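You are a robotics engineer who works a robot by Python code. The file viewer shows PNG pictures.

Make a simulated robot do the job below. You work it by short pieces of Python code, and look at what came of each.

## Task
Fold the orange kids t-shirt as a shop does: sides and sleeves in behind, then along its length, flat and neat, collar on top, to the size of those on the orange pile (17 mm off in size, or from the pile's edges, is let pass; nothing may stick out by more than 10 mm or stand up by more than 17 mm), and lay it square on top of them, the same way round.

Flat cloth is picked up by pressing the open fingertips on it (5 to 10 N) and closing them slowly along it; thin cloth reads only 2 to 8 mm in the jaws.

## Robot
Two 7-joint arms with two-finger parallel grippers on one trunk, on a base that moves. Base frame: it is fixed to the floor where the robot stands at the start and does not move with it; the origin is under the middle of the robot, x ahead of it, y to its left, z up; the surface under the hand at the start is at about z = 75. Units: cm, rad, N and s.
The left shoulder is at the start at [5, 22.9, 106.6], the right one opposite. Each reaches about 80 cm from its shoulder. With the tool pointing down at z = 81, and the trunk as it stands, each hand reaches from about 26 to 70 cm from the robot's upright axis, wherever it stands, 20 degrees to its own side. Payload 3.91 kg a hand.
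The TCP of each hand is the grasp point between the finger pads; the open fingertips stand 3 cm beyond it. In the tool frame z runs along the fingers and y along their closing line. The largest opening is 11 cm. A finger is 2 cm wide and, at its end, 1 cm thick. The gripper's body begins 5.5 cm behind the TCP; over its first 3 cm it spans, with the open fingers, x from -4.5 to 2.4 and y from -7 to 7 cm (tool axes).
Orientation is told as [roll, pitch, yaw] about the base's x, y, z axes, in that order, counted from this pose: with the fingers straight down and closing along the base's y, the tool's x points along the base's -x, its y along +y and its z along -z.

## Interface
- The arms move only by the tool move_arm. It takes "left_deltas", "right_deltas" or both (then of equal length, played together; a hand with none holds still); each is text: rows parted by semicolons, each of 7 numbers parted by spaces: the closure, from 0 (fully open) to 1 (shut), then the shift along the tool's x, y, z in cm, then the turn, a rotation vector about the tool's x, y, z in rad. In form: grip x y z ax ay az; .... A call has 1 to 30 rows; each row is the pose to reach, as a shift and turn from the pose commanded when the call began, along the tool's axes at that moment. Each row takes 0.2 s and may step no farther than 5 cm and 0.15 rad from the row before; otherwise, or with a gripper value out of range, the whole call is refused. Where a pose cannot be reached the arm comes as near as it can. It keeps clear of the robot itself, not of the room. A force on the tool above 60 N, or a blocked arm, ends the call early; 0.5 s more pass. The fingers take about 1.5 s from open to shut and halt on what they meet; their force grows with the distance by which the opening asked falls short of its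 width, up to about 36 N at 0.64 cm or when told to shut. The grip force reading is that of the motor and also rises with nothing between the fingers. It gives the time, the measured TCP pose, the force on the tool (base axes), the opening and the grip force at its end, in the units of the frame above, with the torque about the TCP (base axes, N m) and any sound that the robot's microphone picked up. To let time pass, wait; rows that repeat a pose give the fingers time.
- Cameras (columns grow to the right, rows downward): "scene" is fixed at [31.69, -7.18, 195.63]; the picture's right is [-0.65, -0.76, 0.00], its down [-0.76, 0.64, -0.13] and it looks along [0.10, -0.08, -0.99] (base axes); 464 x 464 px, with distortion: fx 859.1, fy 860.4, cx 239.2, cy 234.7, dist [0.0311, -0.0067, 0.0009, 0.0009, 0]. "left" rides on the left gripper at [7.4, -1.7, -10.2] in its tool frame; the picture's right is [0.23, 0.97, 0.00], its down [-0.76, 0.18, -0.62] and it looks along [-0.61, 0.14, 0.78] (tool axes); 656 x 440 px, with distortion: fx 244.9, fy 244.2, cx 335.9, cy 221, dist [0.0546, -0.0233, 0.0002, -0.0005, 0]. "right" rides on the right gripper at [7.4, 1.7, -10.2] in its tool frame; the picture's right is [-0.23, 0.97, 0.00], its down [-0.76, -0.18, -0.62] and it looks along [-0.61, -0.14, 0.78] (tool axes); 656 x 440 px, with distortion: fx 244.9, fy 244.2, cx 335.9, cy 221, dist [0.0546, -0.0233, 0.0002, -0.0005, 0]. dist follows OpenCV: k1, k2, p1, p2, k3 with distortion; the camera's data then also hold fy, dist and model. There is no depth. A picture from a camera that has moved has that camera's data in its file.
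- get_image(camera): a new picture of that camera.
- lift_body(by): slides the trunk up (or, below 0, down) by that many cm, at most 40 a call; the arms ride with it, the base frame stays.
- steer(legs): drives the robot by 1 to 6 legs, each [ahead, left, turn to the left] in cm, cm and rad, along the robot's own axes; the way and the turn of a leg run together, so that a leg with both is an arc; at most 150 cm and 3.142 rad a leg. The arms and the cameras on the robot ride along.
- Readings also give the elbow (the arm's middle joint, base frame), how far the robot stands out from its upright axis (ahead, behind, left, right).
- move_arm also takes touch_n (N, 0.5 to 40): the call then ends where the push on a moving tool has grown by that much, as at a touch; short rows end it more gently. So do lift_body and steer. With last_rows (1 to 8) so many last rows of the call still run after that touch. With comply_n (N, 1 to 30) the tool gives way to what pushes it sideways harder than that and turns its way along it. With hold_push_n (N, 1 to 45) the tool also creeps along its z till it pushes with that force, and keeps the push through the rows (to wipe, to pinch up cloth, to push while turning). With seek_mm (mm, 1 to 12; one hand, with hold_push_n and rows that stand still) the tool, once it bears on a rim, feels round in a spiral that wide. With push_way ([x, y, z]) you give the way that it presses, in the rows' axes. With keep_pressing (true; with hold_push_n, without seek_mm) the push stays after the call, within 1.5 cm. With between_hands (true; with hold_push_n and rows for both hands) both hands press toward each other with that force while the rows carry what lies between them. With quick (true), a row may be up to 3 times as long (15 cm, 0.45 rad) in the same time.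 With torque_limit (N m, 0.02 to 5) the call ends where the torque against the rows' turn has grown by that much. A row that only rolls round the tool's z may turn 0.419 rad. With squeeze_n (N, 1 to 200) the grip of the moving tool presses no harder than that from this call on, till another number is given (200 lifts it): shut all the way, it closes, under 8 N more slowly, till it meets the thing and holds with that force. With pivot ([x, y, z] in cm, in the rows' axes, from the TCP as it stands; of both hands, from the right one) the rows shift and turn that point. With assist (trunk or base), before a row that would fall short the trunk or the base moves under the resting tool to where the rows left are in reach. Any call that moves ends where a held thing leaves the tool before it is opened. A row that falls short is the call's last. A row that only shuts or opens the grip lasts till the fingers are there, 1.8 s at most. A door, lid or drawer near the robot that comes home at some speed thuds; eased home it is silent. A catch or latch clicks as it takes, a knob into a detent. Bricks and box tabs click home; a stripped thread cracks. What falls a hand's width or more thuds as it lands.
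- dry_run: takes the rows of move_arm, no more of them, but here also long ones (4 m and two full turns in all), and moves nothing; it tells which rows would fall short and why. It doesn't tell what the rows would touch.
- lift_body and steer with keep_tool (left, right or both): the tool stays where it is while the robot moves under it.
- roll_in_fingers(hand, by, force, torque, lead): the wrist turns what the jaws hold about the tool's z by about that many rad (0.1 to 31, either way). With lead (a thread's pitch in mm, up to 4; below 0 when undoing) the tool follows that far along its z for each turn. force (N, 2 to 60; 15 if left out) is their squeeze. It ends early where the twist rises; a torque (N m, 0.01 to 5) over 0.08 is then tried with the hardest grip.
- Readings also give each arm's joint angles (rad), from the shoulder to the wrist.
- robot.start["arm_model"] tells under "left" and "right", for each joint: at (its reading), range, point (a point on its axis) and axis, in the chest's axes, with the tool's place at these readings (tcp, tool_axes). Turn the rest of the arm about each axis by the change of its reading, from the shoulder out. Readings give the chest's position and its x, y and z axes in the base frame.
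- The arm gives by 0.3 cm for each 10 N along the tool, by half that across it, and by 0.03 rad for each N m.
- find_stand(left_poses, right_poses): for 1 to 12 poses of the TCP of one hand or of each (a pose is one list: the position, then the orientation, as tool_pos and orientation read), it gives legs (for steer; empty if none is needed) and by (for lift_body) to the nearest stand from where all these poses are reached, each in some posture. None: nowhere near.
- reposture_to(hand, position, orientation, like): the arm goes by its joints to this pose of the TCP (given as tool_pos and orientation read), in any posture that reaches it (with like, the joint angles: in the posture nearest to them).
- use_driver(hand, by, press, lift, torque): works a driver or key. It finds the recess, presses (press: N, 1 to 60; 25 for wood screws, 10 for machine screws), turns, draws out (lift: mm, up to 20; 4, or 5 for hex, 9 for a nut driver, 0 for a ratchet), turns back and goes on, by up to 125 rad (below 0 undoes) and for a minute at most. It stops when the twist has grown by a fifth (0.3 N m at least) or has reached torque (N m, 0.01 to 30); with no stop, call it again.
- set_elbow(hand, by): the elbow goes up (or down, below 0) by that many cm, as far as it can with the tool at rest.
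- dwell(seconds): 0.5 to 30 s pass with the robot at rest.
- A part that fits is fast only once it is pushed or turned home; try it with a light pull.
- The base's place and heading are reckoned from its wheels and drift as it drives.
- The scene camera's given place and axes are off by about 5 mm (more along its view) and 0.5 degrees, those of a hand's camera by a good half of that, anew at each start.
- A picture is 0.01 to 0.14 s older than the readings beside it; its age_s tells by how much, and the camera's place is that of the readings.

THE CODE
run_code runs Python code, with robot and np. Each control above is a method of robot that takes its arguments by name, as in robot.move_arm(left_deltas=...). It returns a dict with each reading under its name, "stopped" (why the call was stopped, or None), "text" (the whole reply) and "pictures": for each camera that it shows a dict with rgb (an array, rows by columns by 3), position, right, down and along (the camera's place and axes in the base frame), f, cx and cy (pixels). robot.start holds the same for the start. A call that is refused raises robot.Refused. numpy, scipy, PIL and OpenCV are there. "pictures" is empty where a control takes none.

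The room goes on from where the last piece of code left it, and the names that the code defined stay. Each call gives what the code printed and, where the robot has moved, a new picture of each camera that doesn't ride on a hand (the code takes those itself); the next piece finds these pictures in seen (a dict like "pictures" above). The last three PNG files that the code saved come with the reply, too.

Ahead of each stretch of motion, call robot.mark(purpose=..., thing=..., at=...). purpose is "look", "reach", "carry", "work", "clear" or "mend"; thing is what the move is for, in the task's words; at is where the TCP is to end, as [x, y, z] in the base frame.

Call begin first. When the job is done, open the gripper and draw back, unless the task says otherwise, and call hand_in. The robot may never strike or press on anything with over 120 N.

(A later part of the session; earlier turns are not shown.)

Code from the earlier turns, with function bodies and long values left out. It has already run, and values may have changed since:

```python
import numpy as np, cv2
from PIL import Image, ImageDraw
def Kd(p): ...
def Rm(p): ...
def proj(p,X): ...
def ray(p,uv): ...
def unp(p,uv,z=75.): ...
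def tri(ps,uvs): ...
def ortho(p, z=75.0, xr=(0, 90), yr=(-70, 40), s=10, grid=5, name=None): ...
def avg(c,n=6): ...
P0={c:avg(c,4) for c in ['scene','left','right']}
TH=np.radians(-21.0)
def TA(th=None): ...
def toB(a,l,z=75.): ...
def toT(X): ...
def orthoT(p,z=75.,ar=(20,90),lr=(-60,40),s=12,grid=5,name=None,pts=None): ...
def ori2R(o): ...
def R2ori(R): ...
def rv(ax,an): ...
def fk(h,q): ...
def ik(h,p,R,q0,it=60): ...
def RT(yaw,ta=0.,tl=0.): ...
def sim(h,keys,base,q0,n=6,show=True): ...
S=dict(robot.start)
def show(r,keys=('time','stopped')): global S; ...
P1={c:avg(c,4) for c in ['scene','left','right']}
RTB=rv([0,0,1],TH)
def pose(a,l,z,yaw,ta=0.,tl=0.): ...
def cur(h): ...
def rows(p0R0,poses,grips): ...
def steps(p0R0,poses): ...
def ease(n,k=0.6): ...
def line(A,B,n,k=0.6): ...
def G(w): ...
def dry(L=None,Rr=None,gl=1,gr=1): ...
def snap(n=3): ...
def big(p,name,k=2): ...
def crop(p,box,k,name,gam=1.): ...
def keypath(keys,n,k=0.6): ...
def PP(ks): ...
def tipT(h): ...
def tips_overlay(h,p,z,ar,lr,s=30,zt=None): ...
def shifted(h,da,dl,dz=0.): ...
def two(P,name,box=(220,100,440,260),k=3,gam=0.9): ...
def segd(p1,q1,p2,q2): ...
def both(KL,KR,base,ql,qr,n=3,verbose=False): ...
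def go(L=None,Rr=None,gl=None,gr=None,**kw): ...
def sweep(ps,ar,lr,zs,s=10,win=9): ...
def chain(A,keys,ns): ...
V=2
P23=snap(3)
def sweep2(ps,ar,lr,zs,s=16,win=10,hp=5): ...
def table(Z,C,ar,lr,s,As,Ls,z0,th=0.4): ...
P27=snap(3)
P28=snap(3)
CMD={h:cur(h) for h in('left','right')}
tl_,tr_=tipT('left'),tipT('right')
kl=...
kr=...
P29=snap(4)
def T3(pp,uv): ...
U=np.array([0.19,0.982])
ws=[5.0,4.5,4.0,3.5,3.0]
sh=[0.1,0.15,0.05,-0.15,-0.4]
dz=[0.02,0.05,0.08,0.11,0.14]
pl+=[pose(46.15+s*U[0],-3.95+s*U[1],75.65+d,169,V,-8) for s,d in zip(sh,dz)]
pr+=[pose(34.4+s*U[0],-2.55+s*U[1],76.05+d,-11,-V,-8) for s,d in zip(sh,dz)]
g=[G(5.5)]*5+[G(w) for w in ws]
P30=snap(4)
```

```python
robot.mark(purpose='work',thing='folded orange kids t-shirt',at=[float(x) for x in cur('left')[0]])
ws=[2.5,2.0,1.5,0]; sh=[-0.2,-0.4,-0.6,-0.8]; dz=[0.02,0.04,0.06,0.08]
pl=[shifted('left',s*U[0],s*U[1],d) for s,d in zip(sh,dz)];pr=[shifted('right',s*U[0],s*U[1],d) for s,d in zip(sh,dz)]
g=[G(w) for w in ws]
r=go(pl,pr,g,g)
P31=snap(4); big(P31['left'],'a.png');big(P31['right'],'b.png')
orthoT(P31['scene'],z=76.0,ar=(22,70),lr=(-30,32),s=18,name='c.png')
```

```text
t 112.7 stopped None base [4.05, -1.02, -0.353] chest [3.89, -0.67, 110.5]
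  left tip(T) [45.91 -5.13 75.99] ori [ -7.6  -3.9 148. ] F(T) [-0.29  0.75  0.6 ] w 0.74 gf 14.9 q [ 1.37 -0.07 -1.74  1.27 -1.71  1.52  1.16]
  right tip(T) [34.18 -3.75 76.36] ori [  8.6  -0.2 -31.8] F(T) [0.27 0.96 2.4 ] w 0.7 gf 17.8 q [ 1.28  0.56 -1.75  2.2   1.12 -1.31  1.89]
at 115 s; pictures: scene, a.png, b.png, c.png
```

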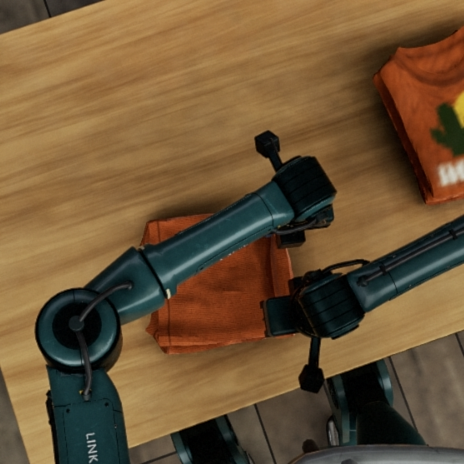

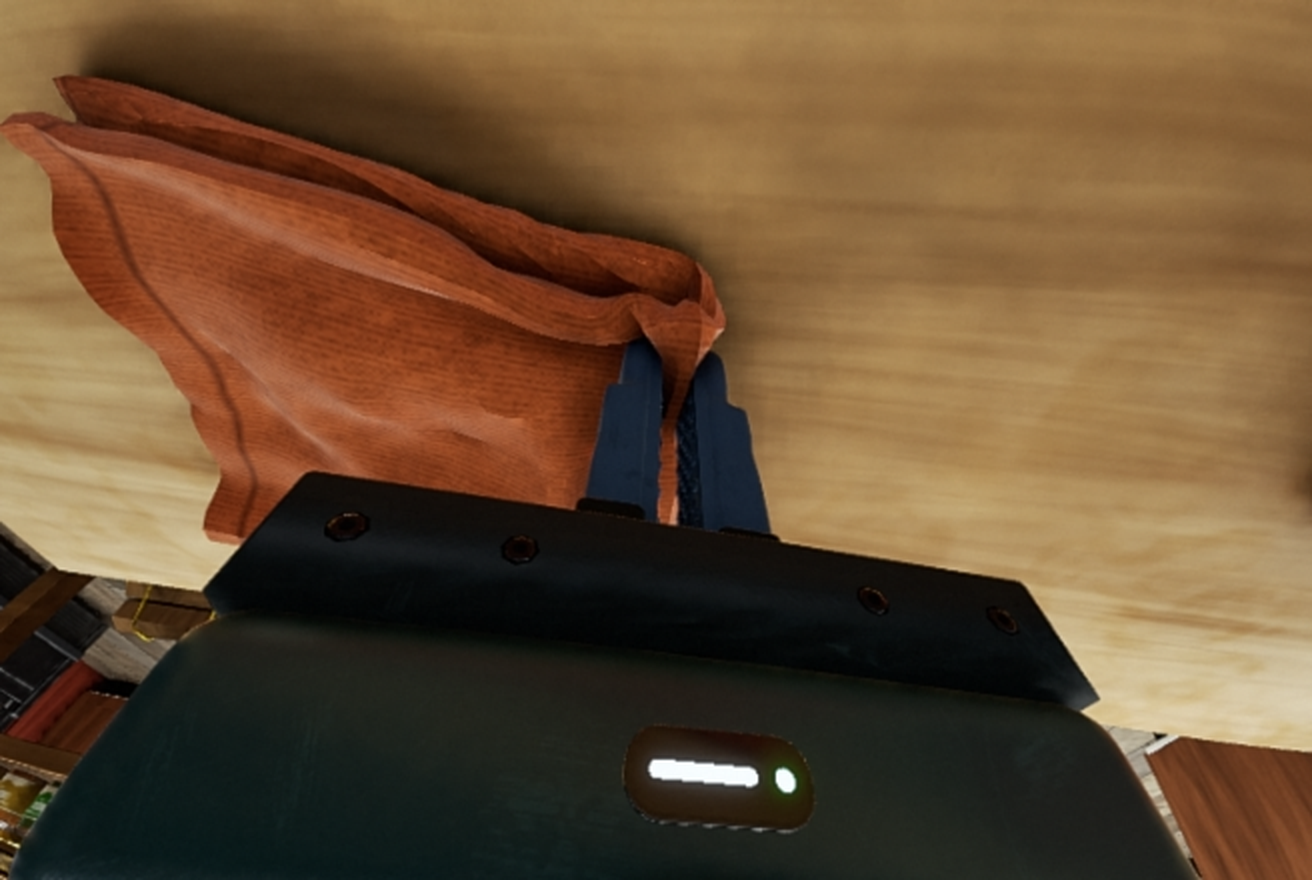

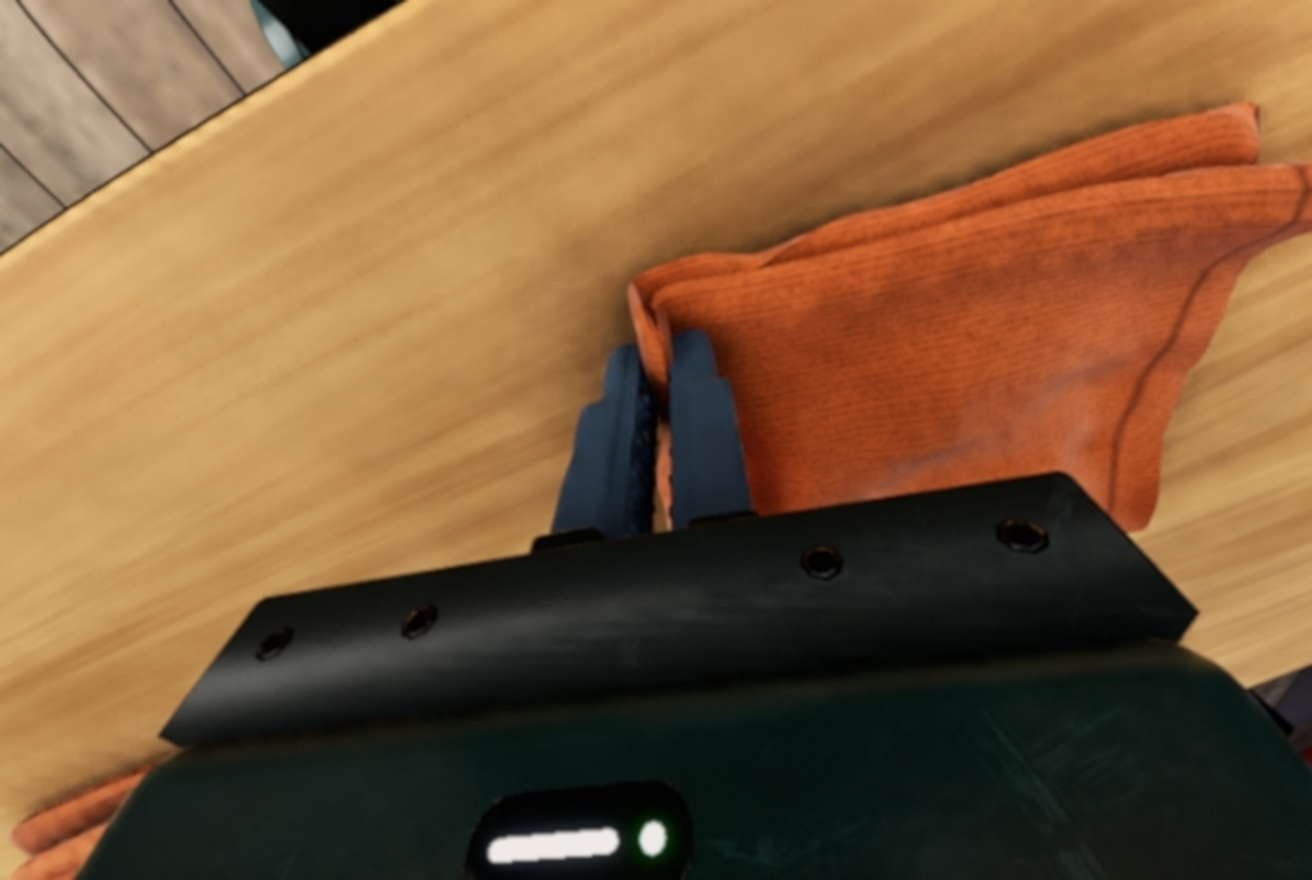

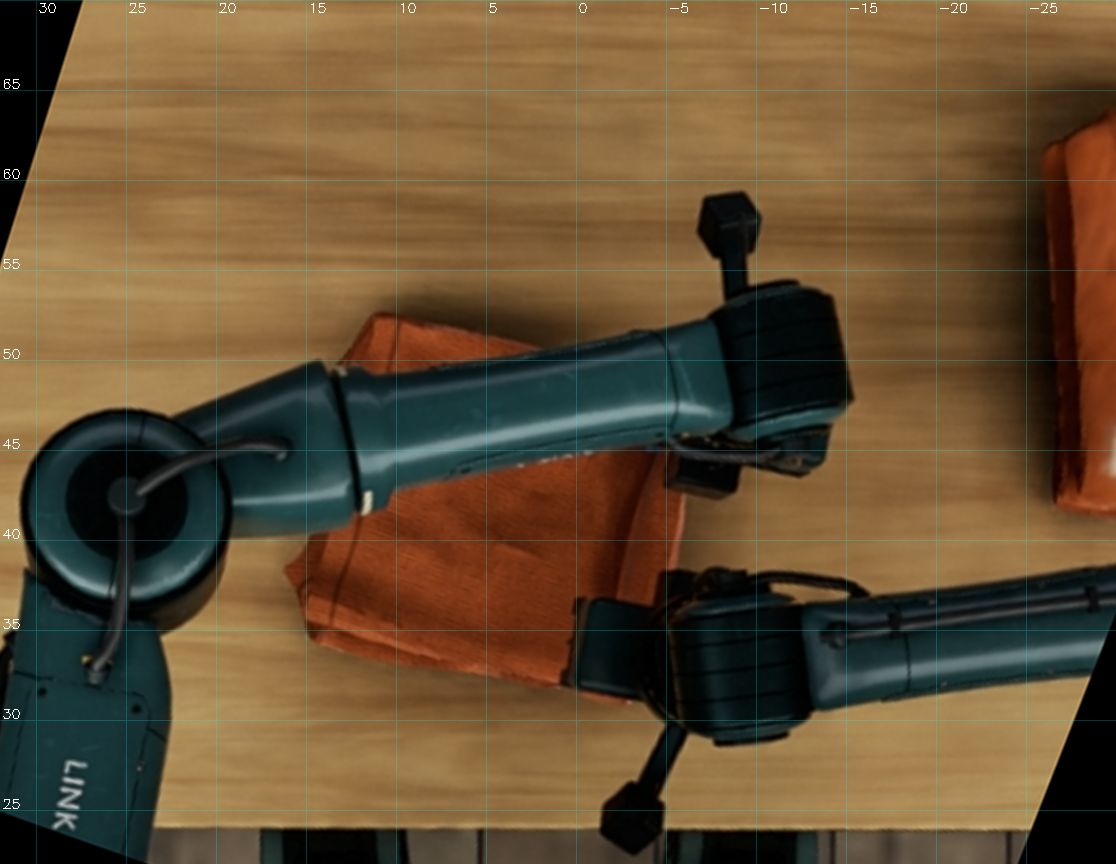

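```python
print('table right end',toT(unp(P23['left'],(1195/2,541/2),74.8)))
def pair(ca,cl,z,psi,tilt,half=5.9,V=2,dzr=0.4):
    """packet held at its fold; psi: 0 = fold along a (hands far/near), 90 = fold along l; tilt>0 leans the wrists toward the hem side"""
    Rz=rv([0,0,1],np.radians(psi)); out=[]
    for sg,yaw,dz in((1,180,0),(-1,0,dzr)):
        R=Rz@RT(yaw,sg*V,tilt); t=np.array([ca,cl,z+dz])+Rz@np.array([sg*half,0,0])
        out.append((t,R))
    return out
def pairB(*a,**k): return [(toB(*t)-3*(RTB@R)[:,2],RTB@R) for t,R in pair(*a,**k)]
def simp(keys,base,q,n=3,verbose=False):
    a0,l0,hd,zc=base; Rb=rv([0,0,1],np.radians(hd)); q={k:np.array(v) for k,v in q.items()}; K=np.array(keys,float); out=[]
    for i in range(len(K)):
        for s in (np.linspace(0,1,n+1)[1:] if i else [1]):
            kk=K[i] if i==0 else K[i-1]+(K[i]-K[i-1])*s; er=[]
            for h,(t,R) in zip(('left','right'),pair(*kk)):
                q[h],ep,e2,pt=ik(h,Rb.T@(t-3*R[:,2]-[a0,l0,zc]),Rb.T@R,q[h],it=50); er.append(ep+20*e2)
        out.append(er+[q['left'][4],q['left'][6],q['left'][3]])
        if verbose: print(K[i],np.round(er,1),q['left'].round(2),q['right'].round(2))
    return np.array(out)
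q0={h:S[h+'_joint angles'] for h in('left','right')}
for a0 in(4,0,-3):
  for l0,hd in((-30,0),(-36,0),(-42,0),(-36,-10),(-26,-15)):
    for zc in(110.5,):
        keys=[(40,l0-4,104,-11+hd,0),(55,(l0-4-35.8)/2,104,45,10),(67,-35.8,103,91,22),(64.5,-35.8,97.5,91,25),(43.3,-35.8,82.5,91,38),(40,-35.8,82.5,91,25)]
        o=simp(keys,(a0,l0,hd,zc),q0)
        print(a0,l0,hd,zc,'L',o[:,0].round(1),'R',o[:,1].round(1),'j5',o[-2:,2],'j7',o[2:,3])
```

```text
table right end [[ 25.16 -71.62  74.8 ]]
4 -30 0 110.5 L [0.  0.  0.  0.  3.3 1.8] R [0. 0. 0. 0. 0. 0.] j5 [-2.84 -2.7 ] j7 [2.48 2.72 2.98 2.98]
4 -36 0 110.5 L [0.  0.  0.  0.  1.7 0. ] R [0. 0. 0. 0. 0. 0.] j5 [-2.84 -2.63] j7 [2.46 2.69 2.98 2.98]
4 -42 0 110.5 L [0.  0.  0.  0.  0.2 0. ] R [0. 0. 0. 0. 0. 0.] j5 [-2.84 -2.58] j7 [2.4  2.62 2.94 2.89]
4 -36 -10 110.5 L [0.  0.  0.  0.  4.6 2.9] R [0. 0. 0. 0. 0. 0.] j5 [-2.84 -2.7 ] j7 [2.59 2.8  2.98 2.98]
4 -26 -15 110.5 L [0.  0.  0.  0.  8.7 8.3] R [0. 0. 0. 0. 0. 0.] j5 [-2.84 -2.84] j7 [2.71 2.93 2.98 2.98]
0 -30 0 110.5 L [0.  0.  0.  0.  0.6 0. ] R [0. 0. 0. 0. 0. 0.] j5 [-2.84 -2.61] j7 [2.28 2.56 2.98 2.98]
0 -36 0 110.5 L [0. 0. 0. 0. 0. 0.] R [0. 0. 0. 0. 0. 0.] j5 [-2.83 -2.56] j7 [2.29 2.54 2.94 2.94]
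0 -42 0 110.5 L [0. 0. 0. 0. 0. 0.] R [0. 0. 0. 0. 0. 0.] j5 [-2.77 -2.52] j7 [2.25 2.48 2.9  2.83]
0 -36 -10 110.5 L [0.  0.  0.  0.  1.2 0. ] R [  0.    0.    3.3  29.6 118.1  37.8] j5 [-2.84 -2.61] j7 [2.46 2.67 2.98 2.98]
0 -26 -15 110.5 L [0.  0.  0.  0.  4.9 4. ] R [  0.    0.    0.8  33.9 133.4  45.4] j5 [-2.84 -2.76] j7 [2.56 2.8  2.98 2.98]
-3 -30 0 110.5 L [0.  0.  1.3 0.  0.  0. ] R [0. 0. 0. 0. 0. 0.] j5 [-2.8  -2.57] j7 [2.11 2.41 2.97 2.95]
-3 -36 0 110.5 L [0. 0. 0. 0. 0. 0.] R [0. 0. 0. 0. 0. 0.] j5 [-2.77 -2.54] j7 [2.09 2.41 2.93 2.88]
-3 -42 0 110.5 L [0. 0. 0. 0. 0. 0.] R [0.  0.  1.6 0.  0.  0. ] j5 [-2.71 -2.48] j7 [2.1  2.36 2.89 2.8 ]
-3 -36 -10 110.5 L [0. 0. 0. 0. 0. 0.] R [0.  0.  3.8 0.  0.  0. ] j5 [-2.83 -2.57] j7 [2.33 2.57 2.94 2.93]
-3 -26 -15 110.5 L [0.  0.  0.  0.  2.9 0.9] R [  0.    0.    3.8   9.9 144.3 135.6] j5 [-2.84 -2.7 ] j7 [2.43 2.68 2.98 2.98]
at 115 s; pictures: none, as the robot has not moved
```

```python
for zc in(110.5,105,101):
 for a0 in(3,0):
  for l0,hd in((-36,0),(-41,0),(-41,8)):
        keys=[(40,l0-4,103,-11+hd,0),(55,(l0-4-35.8)/2,103,45,10),(67,-35.8,103,91,22),(64.5,-35.8,97.5,91,25),(43.3,-35.8,82.5,91,35),(39,-35.8,82.5,91,20)]
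        o=simp(keys,(a0,l0,hd,zc),q0)
        print(a0,l0,hd,zc,'L',o[:,0].round(1),'R',o[:,1].round(1),'j5',o[-2:,2],'j7',o[2:,3],'j4',o[-2:,4])
```

```text
3 -36 0 110.5 L [0. 0. 0. 0. 0. 0.] R [0. 0. 0. 0. 0. 0.] j5 [-2.8 -2.5] j7 [2.42 2.65 2.96 2.98] j4 [2.26 2.27]
3 -41 0 110.5 L [0. 0. 0. 0. 0. 0.] R [0. 0. 0. 0. 0. 0.] j5 [-2.76 -2.44] j7 [2.38 2.6  2.92 2.93] j4 [2.35 2.36]
3 -41 8 110.5 L [0. 0. 0. 0. 0. 0.] R [0. 0. 0. 0. 0. 0.] j5 [-2.7 -2.4] j7 [2.25 2.48 2.9  2.89] j4 [2.24 2.25]
0 -36 0 110.5 L [0. 0. 0. 0. 0. 0.] R [0. 0. 0. 0. 0. 0.] j5 [-2.74 -2.44] j7 [2.29 2.54 2.94 2.96] j4 [2.17 2.18]
0 -41 0 110.5 L [0. 0. 0. 0. 0. 0.] R [0. 0. 0. 0. 0. 0.] j5 [-2.69 -2.4 ] j7 [2.26 2.49 2.91 2.88] j4 [2.26 2.26]
0 -41 8 110.5 L [0. 0. 0. 0. 0. 0.] R [0. 0. 0. 0. 0. 0.] j5 [-2.65 -2.39] j7 [2.09 2.36 2.89 2.82] j4 [2.14 2.15]
3 -36 0 105 L [0.  0.  0.  0.  0.  4.3] R [0. 0. 0. 0. 0. 0.] j5 [-2.64 -2.3 ] j7 [2.33 2.57 2.98 2.98] j4 [2.31 2.31]
3 -41 0 105 L [0.  0.  0.  0.  0.  1.2] R [0. 0. 0. 0. 0. 0.] j5 [-2.56 -2.24] j7 [2.3  2.52 2.97 2.98] j4 [2.41 2.4 ]
3 -41 8 105 L [0. 0. 0. 0. 0. 0.] R [0. 0. 0. 0. 0. 0.] j5 [-2.52 -2.19] j7 [2.15 2.4  2.95 2.98] j4 [2.29 2.28]
0 -36 0 105 L [0. 0. 0. 0. 0. 1.] R [0. 0. 0. 0. 0. 0.] j5 [-2.58 -2.29] j7 [2.19 2.46 2.98 2.98] j4 [2.22 2.21]
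0 -41 0 105 L [0. 0. 0. 0. 0. 0.] R [0. 0. 0. 0. 0. 0.] j5 [-2.51 -2.19] j7 [2.17 2.42 2.96 2.98] j4 [2.31 2.3 ]
0 -41 8 105 L [0. 0. 0. 0. 0. 0.] R [0. 0. 0. 0. 0. 0.] j5 [-2.47 -2.19] j7 [1.93 2.29 2.93 2.91] j4 [2.19 2.18]
3 -36 0 101 L [0.  0.  0.  0.  2.8 6.7] R [0. 0. 0. 0. 0. 0.] j5 [-2.5  -2.13] j7 [2.26 2.5  2.98 2.98] j4 [2.33 2.31]
3 -41 0 101 L [0.  0.  0.  0.  0.  3.6] R [0. 0. 0. 0. 0. 0.] j5 [-2.43 -2.06] j7 [2.23 2.46 2.98 2.98] j4 [2.42 2.4 ]
3 -41 8 101 L [0.  0.  0.  0.  0.  0.5] R [0. 0. 0. 0. 0. 0.] j5 [-2.38 -2.09] j7 [2.07 2.34 2.98 2.98] j4 [2.31 2.28]
0 -36 0 101 L [0.  0.  0.  0.  0.  3.2] R [0. 0. 0. 0. 0. 0.] j5 [-2.47 -2.14] j7 [2.08 2.4  2.98 2.98] j4 [2.23 2.21]
0 -41 0 101 L [0.  0.  0.  0.  0.  0.4] R [0.  0.  1.4 0.  0.  0. ] j5 [-2.37 -2.08] j7 [2.09 2.36 2.98 2.98] j4 [2.32 2.29]
0 -41 8 101 L [0.  1.1 1.4 0.  0.  0.1] R [0. 0. 0. 0. 0. 0.] j5 [-2.33 -2.01] j7 [1.92 2.22 2.97 2.98] j4 [2.2  2.18]
at 115 s; pictures: none, as the robot has not moved
```

```python
CMD={h:cur(h) for h in('left','right')}
tl_,tr_=tipT('left'),tipT('right'); print(tl_,tr_,np.linalg.norm((tl_-tr_)[:2]),np.degrees(np.arctan2(*(tl_-tr_)[[1,0]])))
HALF=np.linalg.norm((tl_-tr_)[:2])/2+0.05; c0=(tl_+tr_)/2; psi0=np.degrees(np.arctan2(*(tl_-tr_)[[1,0]]))
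# the jaws are turned a little against the line between the hands; keep that offset
YOFF=-11-psi0
def pair(ca,cl,z,psi,tilt,V=2,dzr=0.4,yoff=None):
    Rz=rv([0,0,1],np.radians(psi)); out=[]; yo=YOFF if yoff is None else yoff
    for sg,yaw,dz in((1,180,0),(-1,0,dzr)):
        R=Rz@RT(yaw+yo,sg*V,tilt); t=np.array([ca,cl,z+dz])+Rz@np.array([sg*HALF,0,0])
        out.append((t,R))
    return out
def pairpath(keys,n,k=0.6):
    from scipy.interpolate import PchipInterpolator
    K=np.array(keys,float); d=np.sqrt((np.diff(K[:,:3],axis=0)**2).sum(1)+((np.diff(K[:,3:],axis=0)*0.3)**2).sum(1))
    s=np.r_[0,np.cumsum(d)]; f=PchipInterpolator(s/s[-1],K)
    ks=[f(x) for x in np.minimum(ease(n,k),1)]; ps=[pairB(*x) for x in ks]
    return [p[0] for p in ps],[p[1] for p in ps],np.array(ks)
pl,pr,ks=pairpath([(c0[0],c0[1],tl_[2],psi0,-8),(c0[0]+0.3,c0[1]+1,88,psi0,-12),(c0[0]+2,c0[1]+2.5,99,psi0,-4),(c0[0]+5,c0[1]+3,104,psi0+12,0)],18,0.85)
dry(pl,pr)
robot.mark(purpose='carry',thing='folded orange kids t-shirt',at=[float(x) for x in pairB(43.3,-35.8,82.5,91,35)[0][0]])
r=go(pl,pr,1,1)
P32=snap(4); big(P32['left'],'a.png');big(P32['right'],'b.png');big(P32['scene'],'c.png')
```

```text
[45.91 -5.13 75.99] [34.18 -3.75 76.36] 11.810285593516323 -6.710842712501351
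L steps [2.6  0.06]
R steps [2.6  0.06]
every row is in reach
t 118.6 stopped None base [4.04, -1.02, -0.353] chest [3.9, -0.69, 110.44]
  left tip(T) [ 50.87  -0.82 103.91] ori [  0.2  -1.7 160.1] F(T) [ 0.06  0.13 -0.6 ] w 0.7 gf 14.4 q [ 1.87  0.11 -1.5   1.25 -1.28  1.76  1.19]
  right tip(T) [ 39.14  -1.84 104.31] ori [ -0.1  -2.  -20.2] F(T) [-0.33  0.3  -0.5 ] w 0.66 gf 16.9 q [ 1.87  0.36 -1.36  1.89  1.91 -1.78  1.58]
at 119 s; pictures: scene, a.png, b.png, c.png
```

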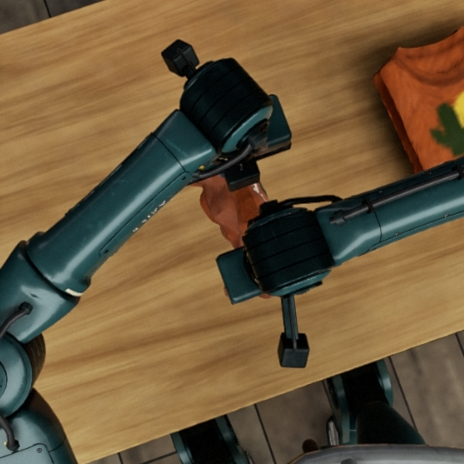

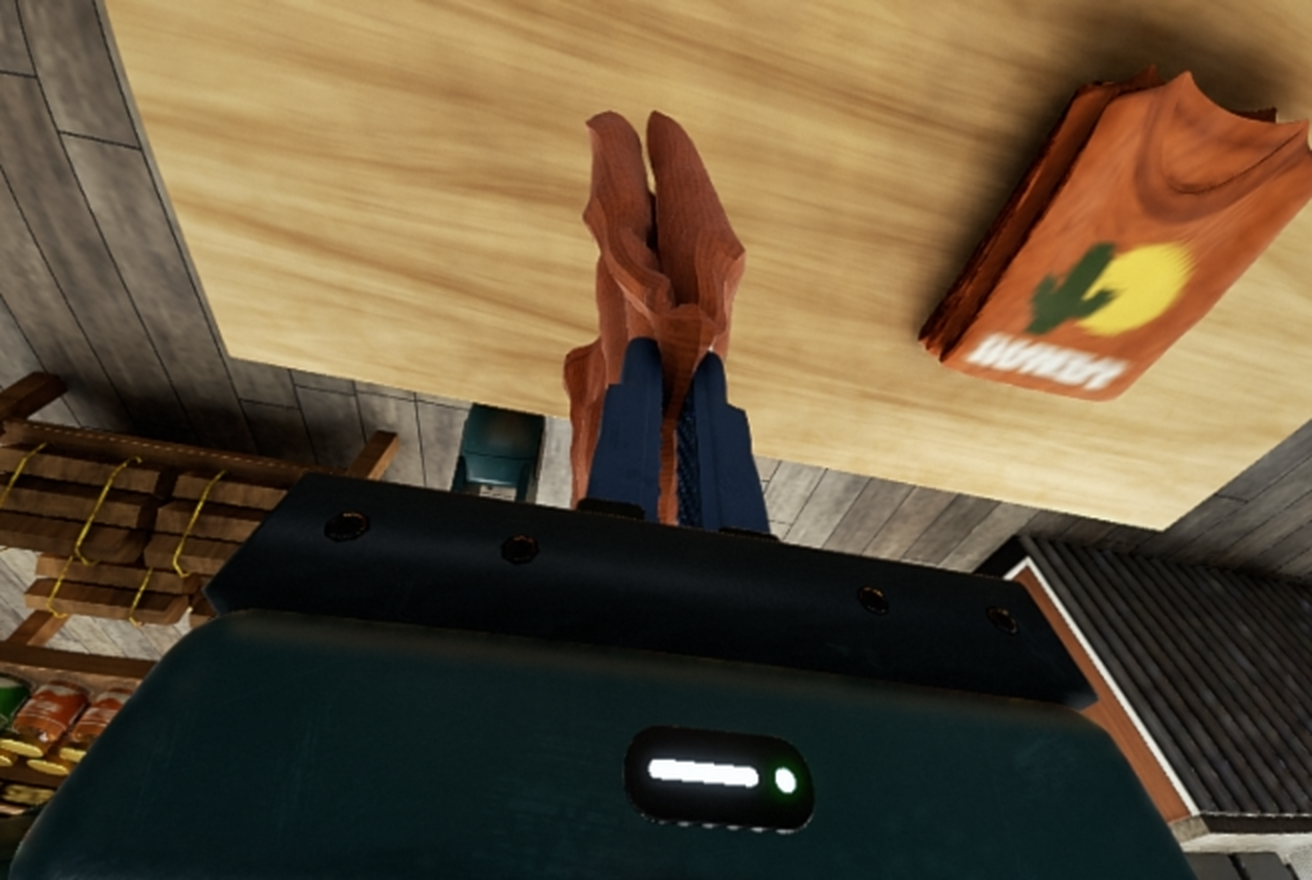

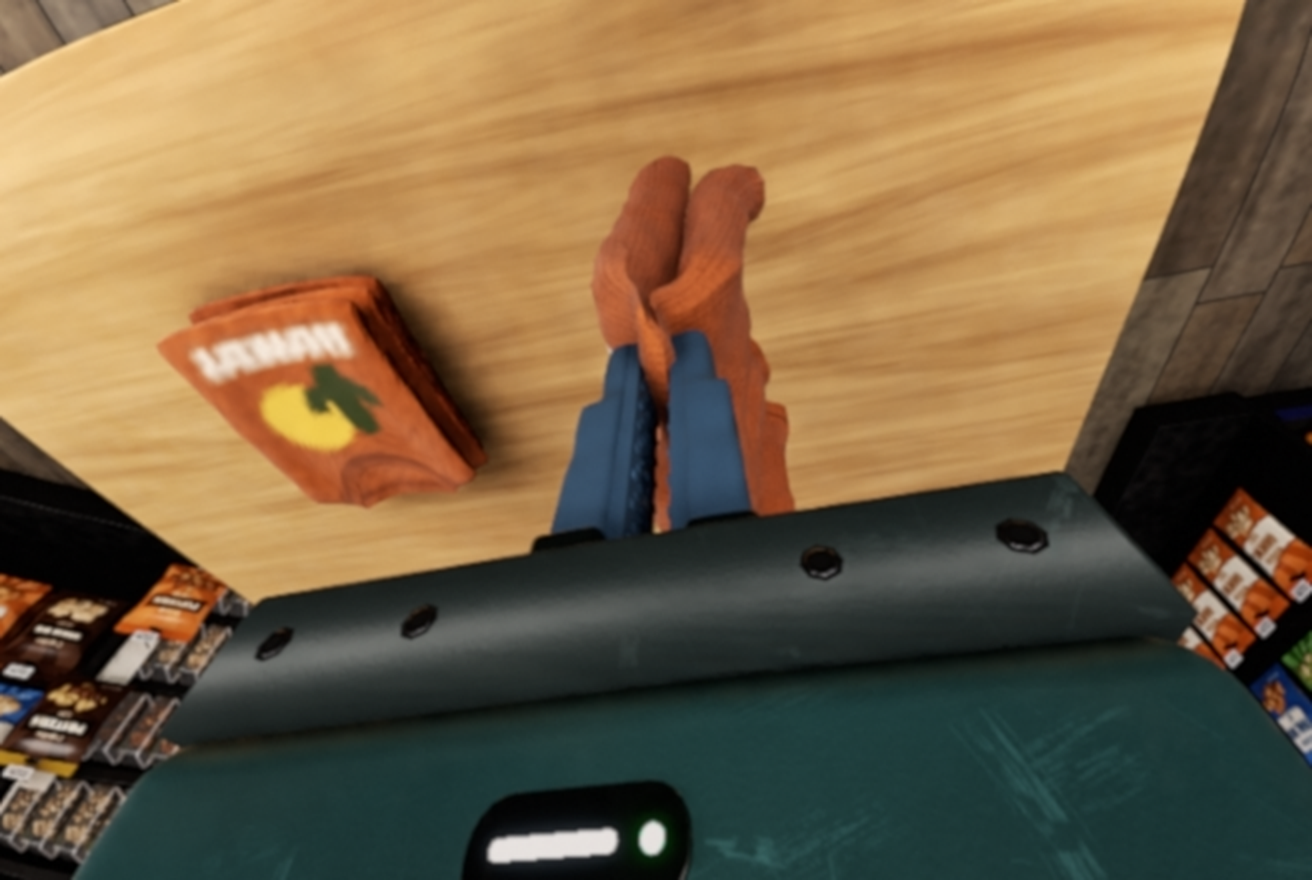

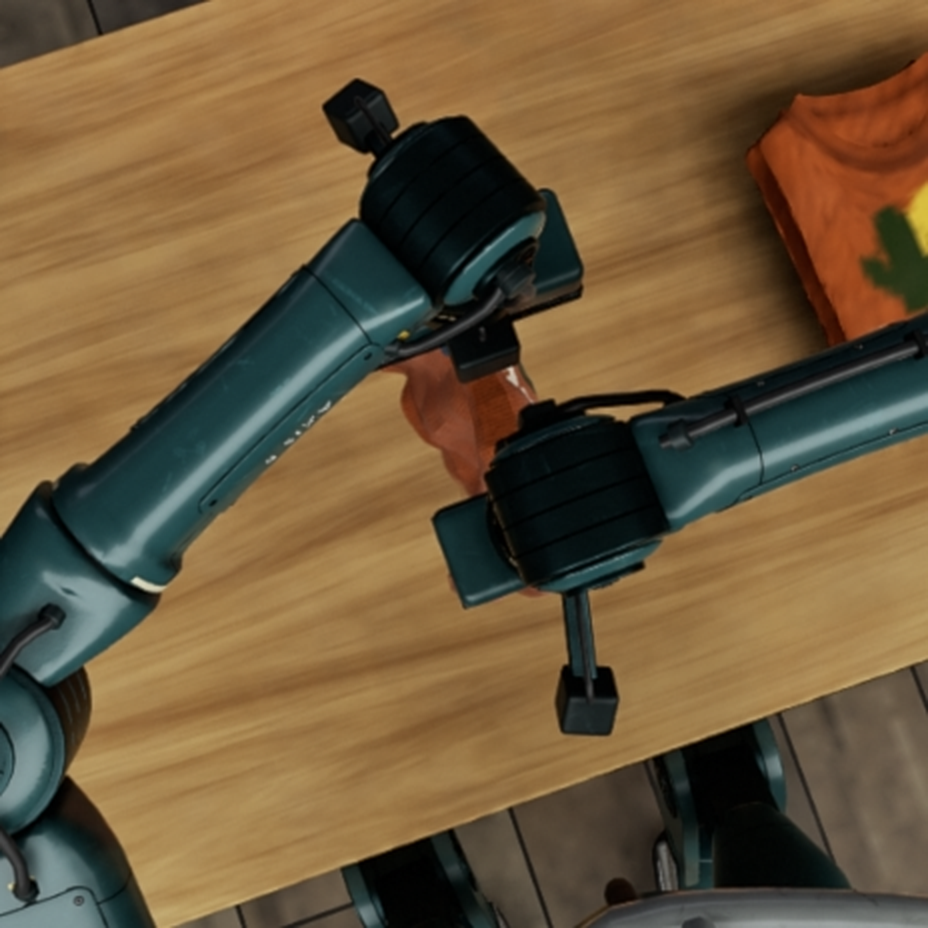

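```python
print('trim corner',T3([P23['left'],P32['left']],[(1058,556),(1027,560)]), toT(unp(P32['left'],(1027/2,560/2),10))[0])
print('dark corner',T3([P23['left'],P32['left']],[(1047,530),(1020,537)]), toT(unp(P32['left'],(1020/2,537/2),0))[0])
print('trim top',T3([P23['left'],P32['left']],[(1253,848),(1195,815)]))
print('rack foot',toT(unp(P32['left'],(385/2,433/2),0))[0],toT(unp(P32['left'],(50/2,375/2),0))[0])
for uv in[(800,520),(900,520),(1000,560),(1290,560)]: print(uv,toT(unp(P32['left'],(uv[0]/2,uv[1]/2),0))[0])
print(r['text'])
```

```text
trim corner (array([ -65.48, -174.23,   -4.  ]), 0.18) [ -51.   -153.66   10.  ]
dark corner (array([ -57.76, -167.42,   -8.27]), 0.09) [ -50.16 -156.43    0.  ]
trim top (array([ -50.  , -152.37,   83.13]), 0.19)
rack foot [-55.79  62.76   0.  ] [-56.51 148.66   0.  ]
(800, 520) [-61.89 -76.3    0.  ]
(900, 520) [ -52.82 -110.35    0.  ]
(1000, 560) [ -63.87 -158.57    0.  ]
(1290, 560) [ -36.31 -262.91   -0.  ]
time: 118.6
left_tool_pos: [47.28, -19.02, 106.91]
left_orientation: [0.003, -0.03, 2.794]
left_contact_force: [0.1, 0.1, -0.6]
left_ft_torque: [-0.02, 0.02, -0.02]
left_gripper_width: 0.7
left_grasp_force: 14.4
left_joint angles: [1.874, 0.112, -1.504, 1.255, -1.281, 1.765, 1.192]
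left_elbow: [44.79, 10.08, 119.89]
right_tool_pos: [35.79, -15.7, 107.31]
right_orientation: [-0.002, -0.035, -0.353]
right_contact_force: [-0.2, 0.4, -0.5]
right_ft_torque: [-0.03, -0.03, -0.03]
right_gripper_width: 0.66
right_grasp_force: 16.9
right_joint angles: [1.868, 0.365, -1.358, 1.89, 1.906, -1.778, 1.581]
right_elbow: [23.83, -42.41, 119.51]
left joints allow a turn about the tool's z of: [4.189, -2.269]
right joints allow a turn about the tool's z of: [2.094, -4.538]
trunk travel left (down, up): [-32.5, 17.8]
robot x, y, heading: [4.04, -1.02, -0.353]
stands out: [57.0, 30.0, 30.0, 38.0]
chest position: [3.9, -0.69, 110.44]
chest axes: [[0.9372, -0.3488, -0.0001], [0.3488, 0.9372, 0.0001], [0.0001, -0.0001, 1.0]]
at 119 s; pictures: none, as the robot has not moved
```

```python
robot.mark(purpose='carry',thing='folded orange kids t-shirt',at=[float(x) for x in pairB(43.3,-35.8,82.5,91,35)[0][0]])
r=robot.steer(legs=[[-6.0,-41.0,0.09]]); show(r); CMD={h:cur(h) for h in('left','right')}
b=S['robot x, y, heading']; print(toT(np.array([b[0],b[1],0])),np.degrees(b[2]-TH))
P33=snap(4); big(P33['left'],'a.png');big(P33['right'],'b.png')
Image.fromarray(np.hstack([orthoT(P33[c],z=80.3,ar=(36,68),lr=(-50,-20),s=22,grid=2) for c in('left','right')])).save('c.png')
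```

```text
t 123.3 stopped None base [-14.36, -37.98, -0.263] chest [-14.39, -38.11, 110.42]
  left tip(T) [ 47.14 -37.96 103.93] ori [  0.1  -1.7 165.4] F(T) [-0.04  0.09 -0.6 ] w 0.7 gf 14.3 q [ 1.87  0.11 -1.5   1.25 -1.28  1.77  1.19]
  right tip(T) [ 35.57 -40.03 104.28] ori [ -0.1  -2.  -14.9] F(T) [-0.3  -0.33 -0.5 ] w 0.66 gf 16.5 q [ 1.87  0.36 -1.36  1.89  1.91 -1.78  1.58]
[  0.2 -40.6   0. ] 5.931209988059349
at 124 s; pictures: scene, a.png, b.png, c.png
```

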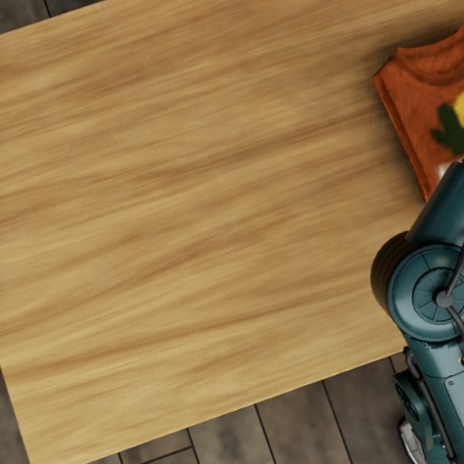

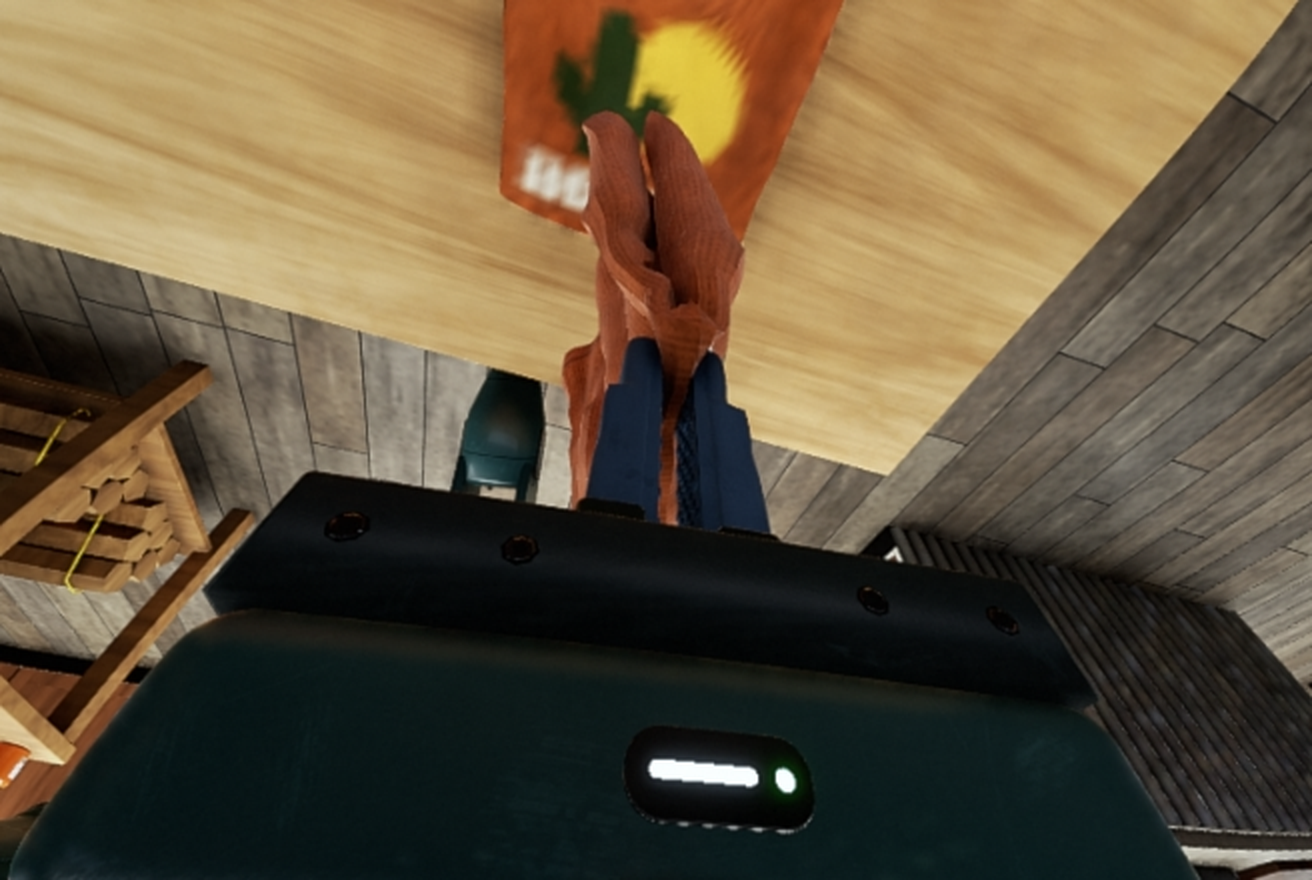

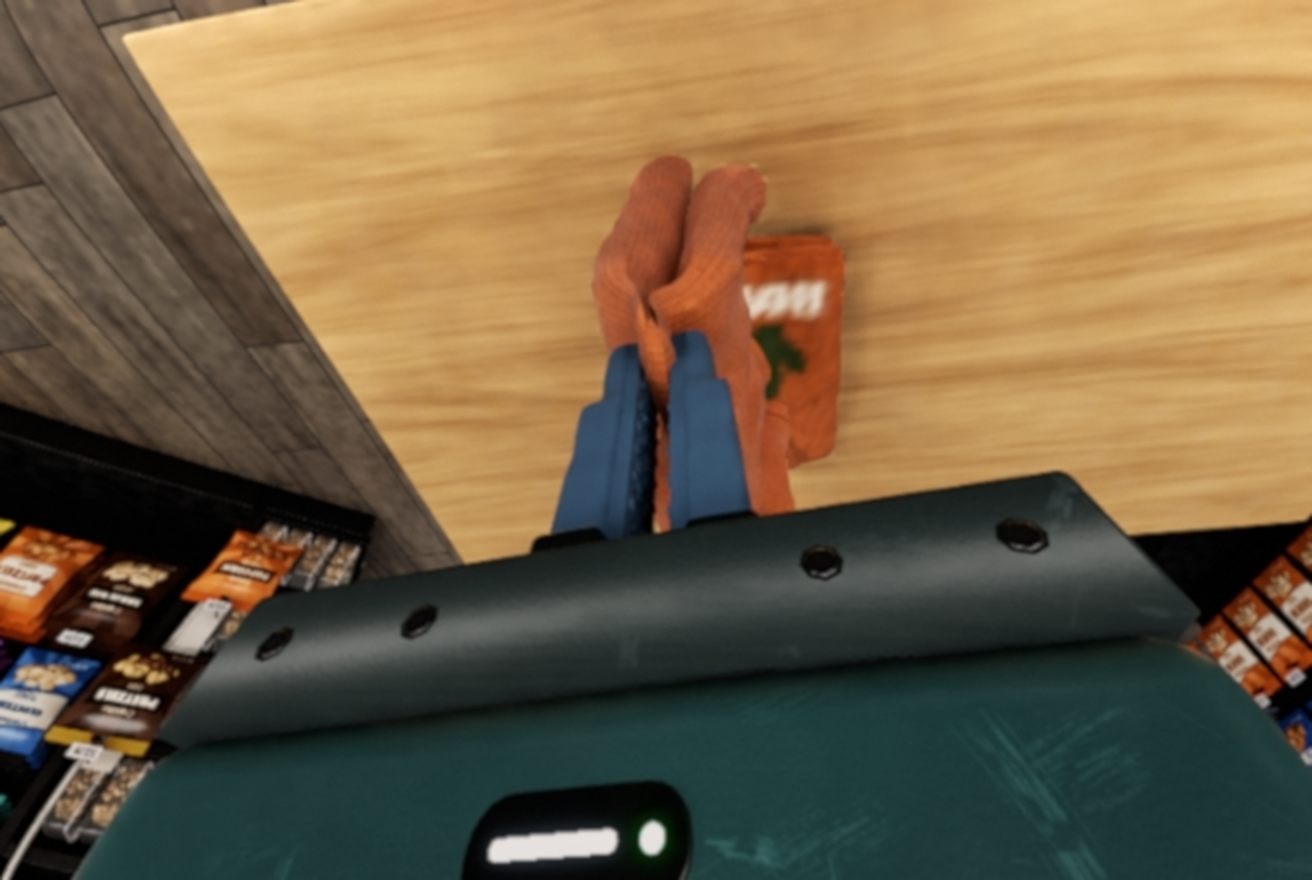

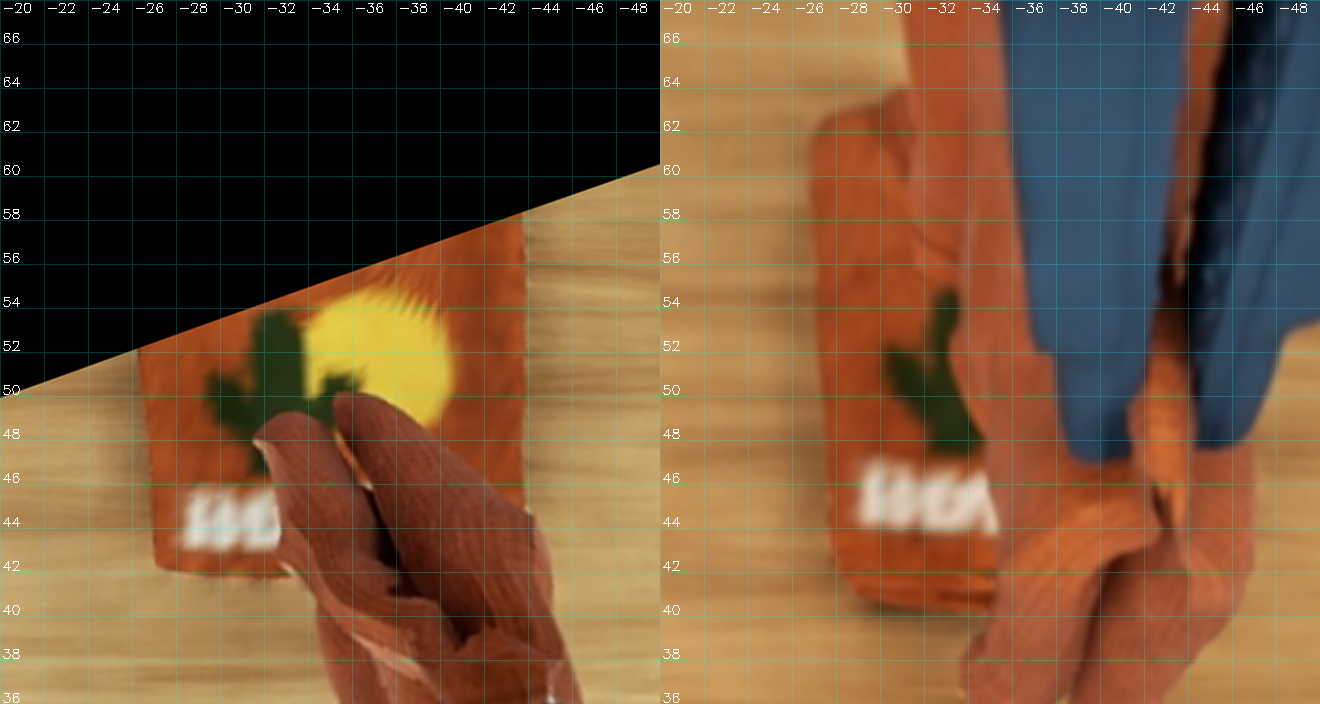

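```python
def blob(p,kind,box):
    im=p['rgb'].astype(float); x0,y0,x1,y1=box; sub=im[y0:y1,x0:x1]
    if kind=='green': m=(sub[...,1]>sub[...,0]*0.9)&(sub.sum(-1)<260)
    if kind=='white': m=(sub[...,2]>150)&(sub[...,2]>0.78*sub[...,0])
    return m
def match(pa,pb,ar,lr,zs,s=12,free=None):
    best=[]
    for z in zs:
        A=orthoT(pa,z=z,ar=ar,lr=lr,s=s,grid=0)[...,1].astype(np.float32);B=orthoT(pb,z=z,ar=ar,lr=lr,s=s,grid=0)[...,1].astype(np.float32)
        best.append(np.corrcoef(A.ravel(),B.ravel())[0,1])
    i=int(np.argmax(best)); return round(float(zs[i]),2),round(float(best[i]),2)
zs=np.arange(77.5,83,0.1)
print('left  P32/P33 H',match(P32['left'],P33['left'],(42.5,47),(-32,-27.5),zs),'cactus',match(P32['left'],P33['left'],(49.7,54.5),(-40,-28),zs))
print('left  P23/P33 H',match(P23['left'],P33['left'],(42.5,47),(-32,-27.5),zs),'cactus',match(P23['left'],P33['left'],(49.7,54),(-40,-28),zs))
print('right P32/P33',match(P32['right'],P33['right'],(42.5,54),(-33,-28),zs))
print('right P32/P1',match(P32['right'],P1['right'],(42.5,56),(-44,-28),zs),'P0/P1',match(P0['right'],P1['right'],(46,56),(-44,-28),zs))
Image.fromarray(np.hstack([orthoT(p,z=79.9,ar=(36,68),lr=(-50,-20),s=20,grid=2) for p in(P32['left'],P32['right'])])).save('c.png')
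tl_,tr_=tipT('left'),tipT('right'); c0=(tl_+tr_)/2; psi0=np.degrees(np.arctan2(*(tl_-tr_)[[1,0]]))
CL=-35.65
pl,pr,ks=pairpath([(c0[0],c0[1],tl_[2],psi0,0),(53,-37.5,104,50,8),(67,CL,103.5,91,20)],14,0.6)
pl2,pr2,ks2=pairpath([(67,CL,103.5,91,20),(66,CL,98,91,22),(54,CL,92,91,28),(43.3,CL,82.3,91,35),(39,CL,82.3,91,20)],16,0)
dry(pl+pl2,pr+pr2)
```

```text
left  P32/P33 H (79.9, 0.88) cactus (79.5, 0.94)
left  P23/P33 H (80.0, 0.94) cactus (79.6, 0.96)
right P32/P33 (81.5, 0.95)
right P32/P1 (81.8, 0.99) P0/P1 (81.9, 0.99)
L steps [2.95 0.14]
R steps [3.01 0.14]
every row is in reach
at 124 s; pictures: scene, c.png
```

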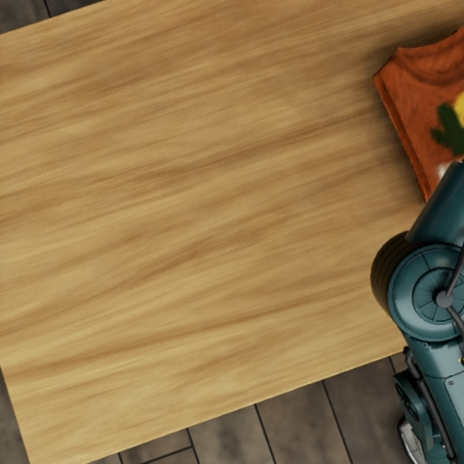

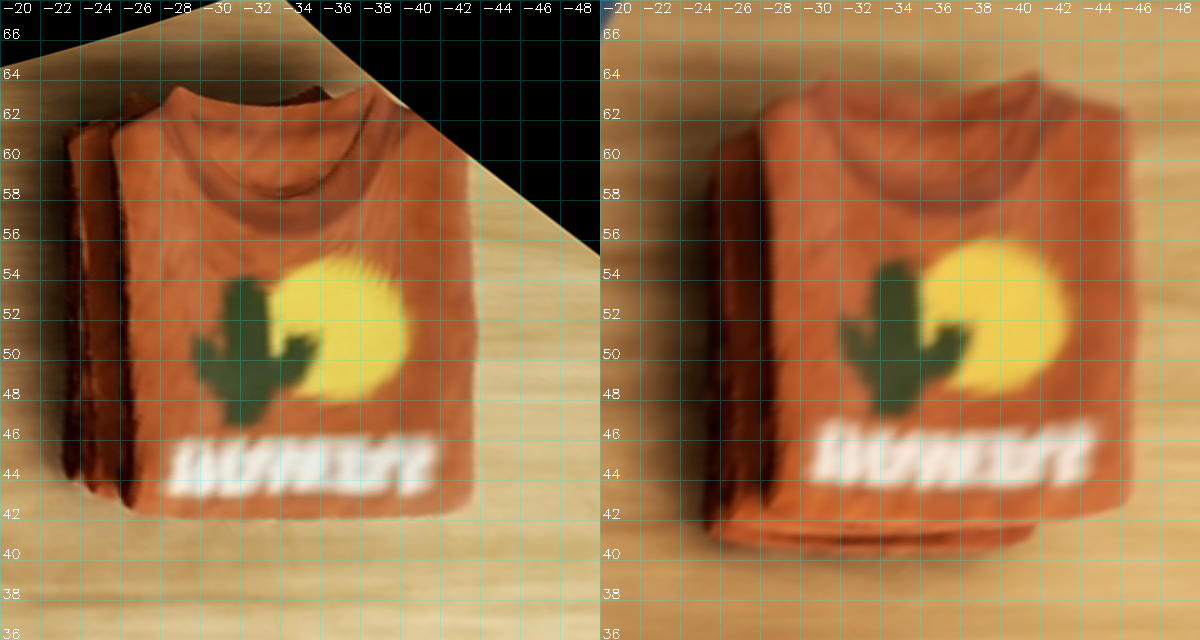

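```python
pl,pr,ks=pairpath([(c0[0],c0[1],tl_[2],psi0,0),(52,-37.5,104.2,48,8),(65,CL-0.3,103.8,85,25),(70,CL,101,91,33),(70,CL,97.5,91,34)],26,0.7)
dry(pl,pr)
r=go(pl,pr,1,1)
P34=snap(4); big(P34['left'],'a.png');big(P34['right'],'b.png');big(P34['scene'],'c.png')
```

```text
L steps [1.65 0.1 ]
R steps [2.09 0.1 ]
every row is in reach
t 129.5 stopped None base [-14.36, -37.96, -0.263] chest [-14.4, -38.02, 110.4]
  left tip(T) [ 69.88 -29.67  97.48] ori [  34.1    0.4 -113.4] F(T) [-0.33  0.3   0.  ] w 0.7 gf 13.4 q [ 1.74  0.14 -1.73  0.94 -1.74  1.1   2.3 ]
  right tip(T) [ 70.07 -41.5   97.87] ori [-33.6  -4.2  66.4] F(T) [-0.52 -0.31 -0.3 ] w 0.66 gf 15.6 q [ 1.71  0.23 -1.62  1.06  1.23 -1.24 -0.51]
at 130 s; pictures: scene, a.png, b.png, c.png
```

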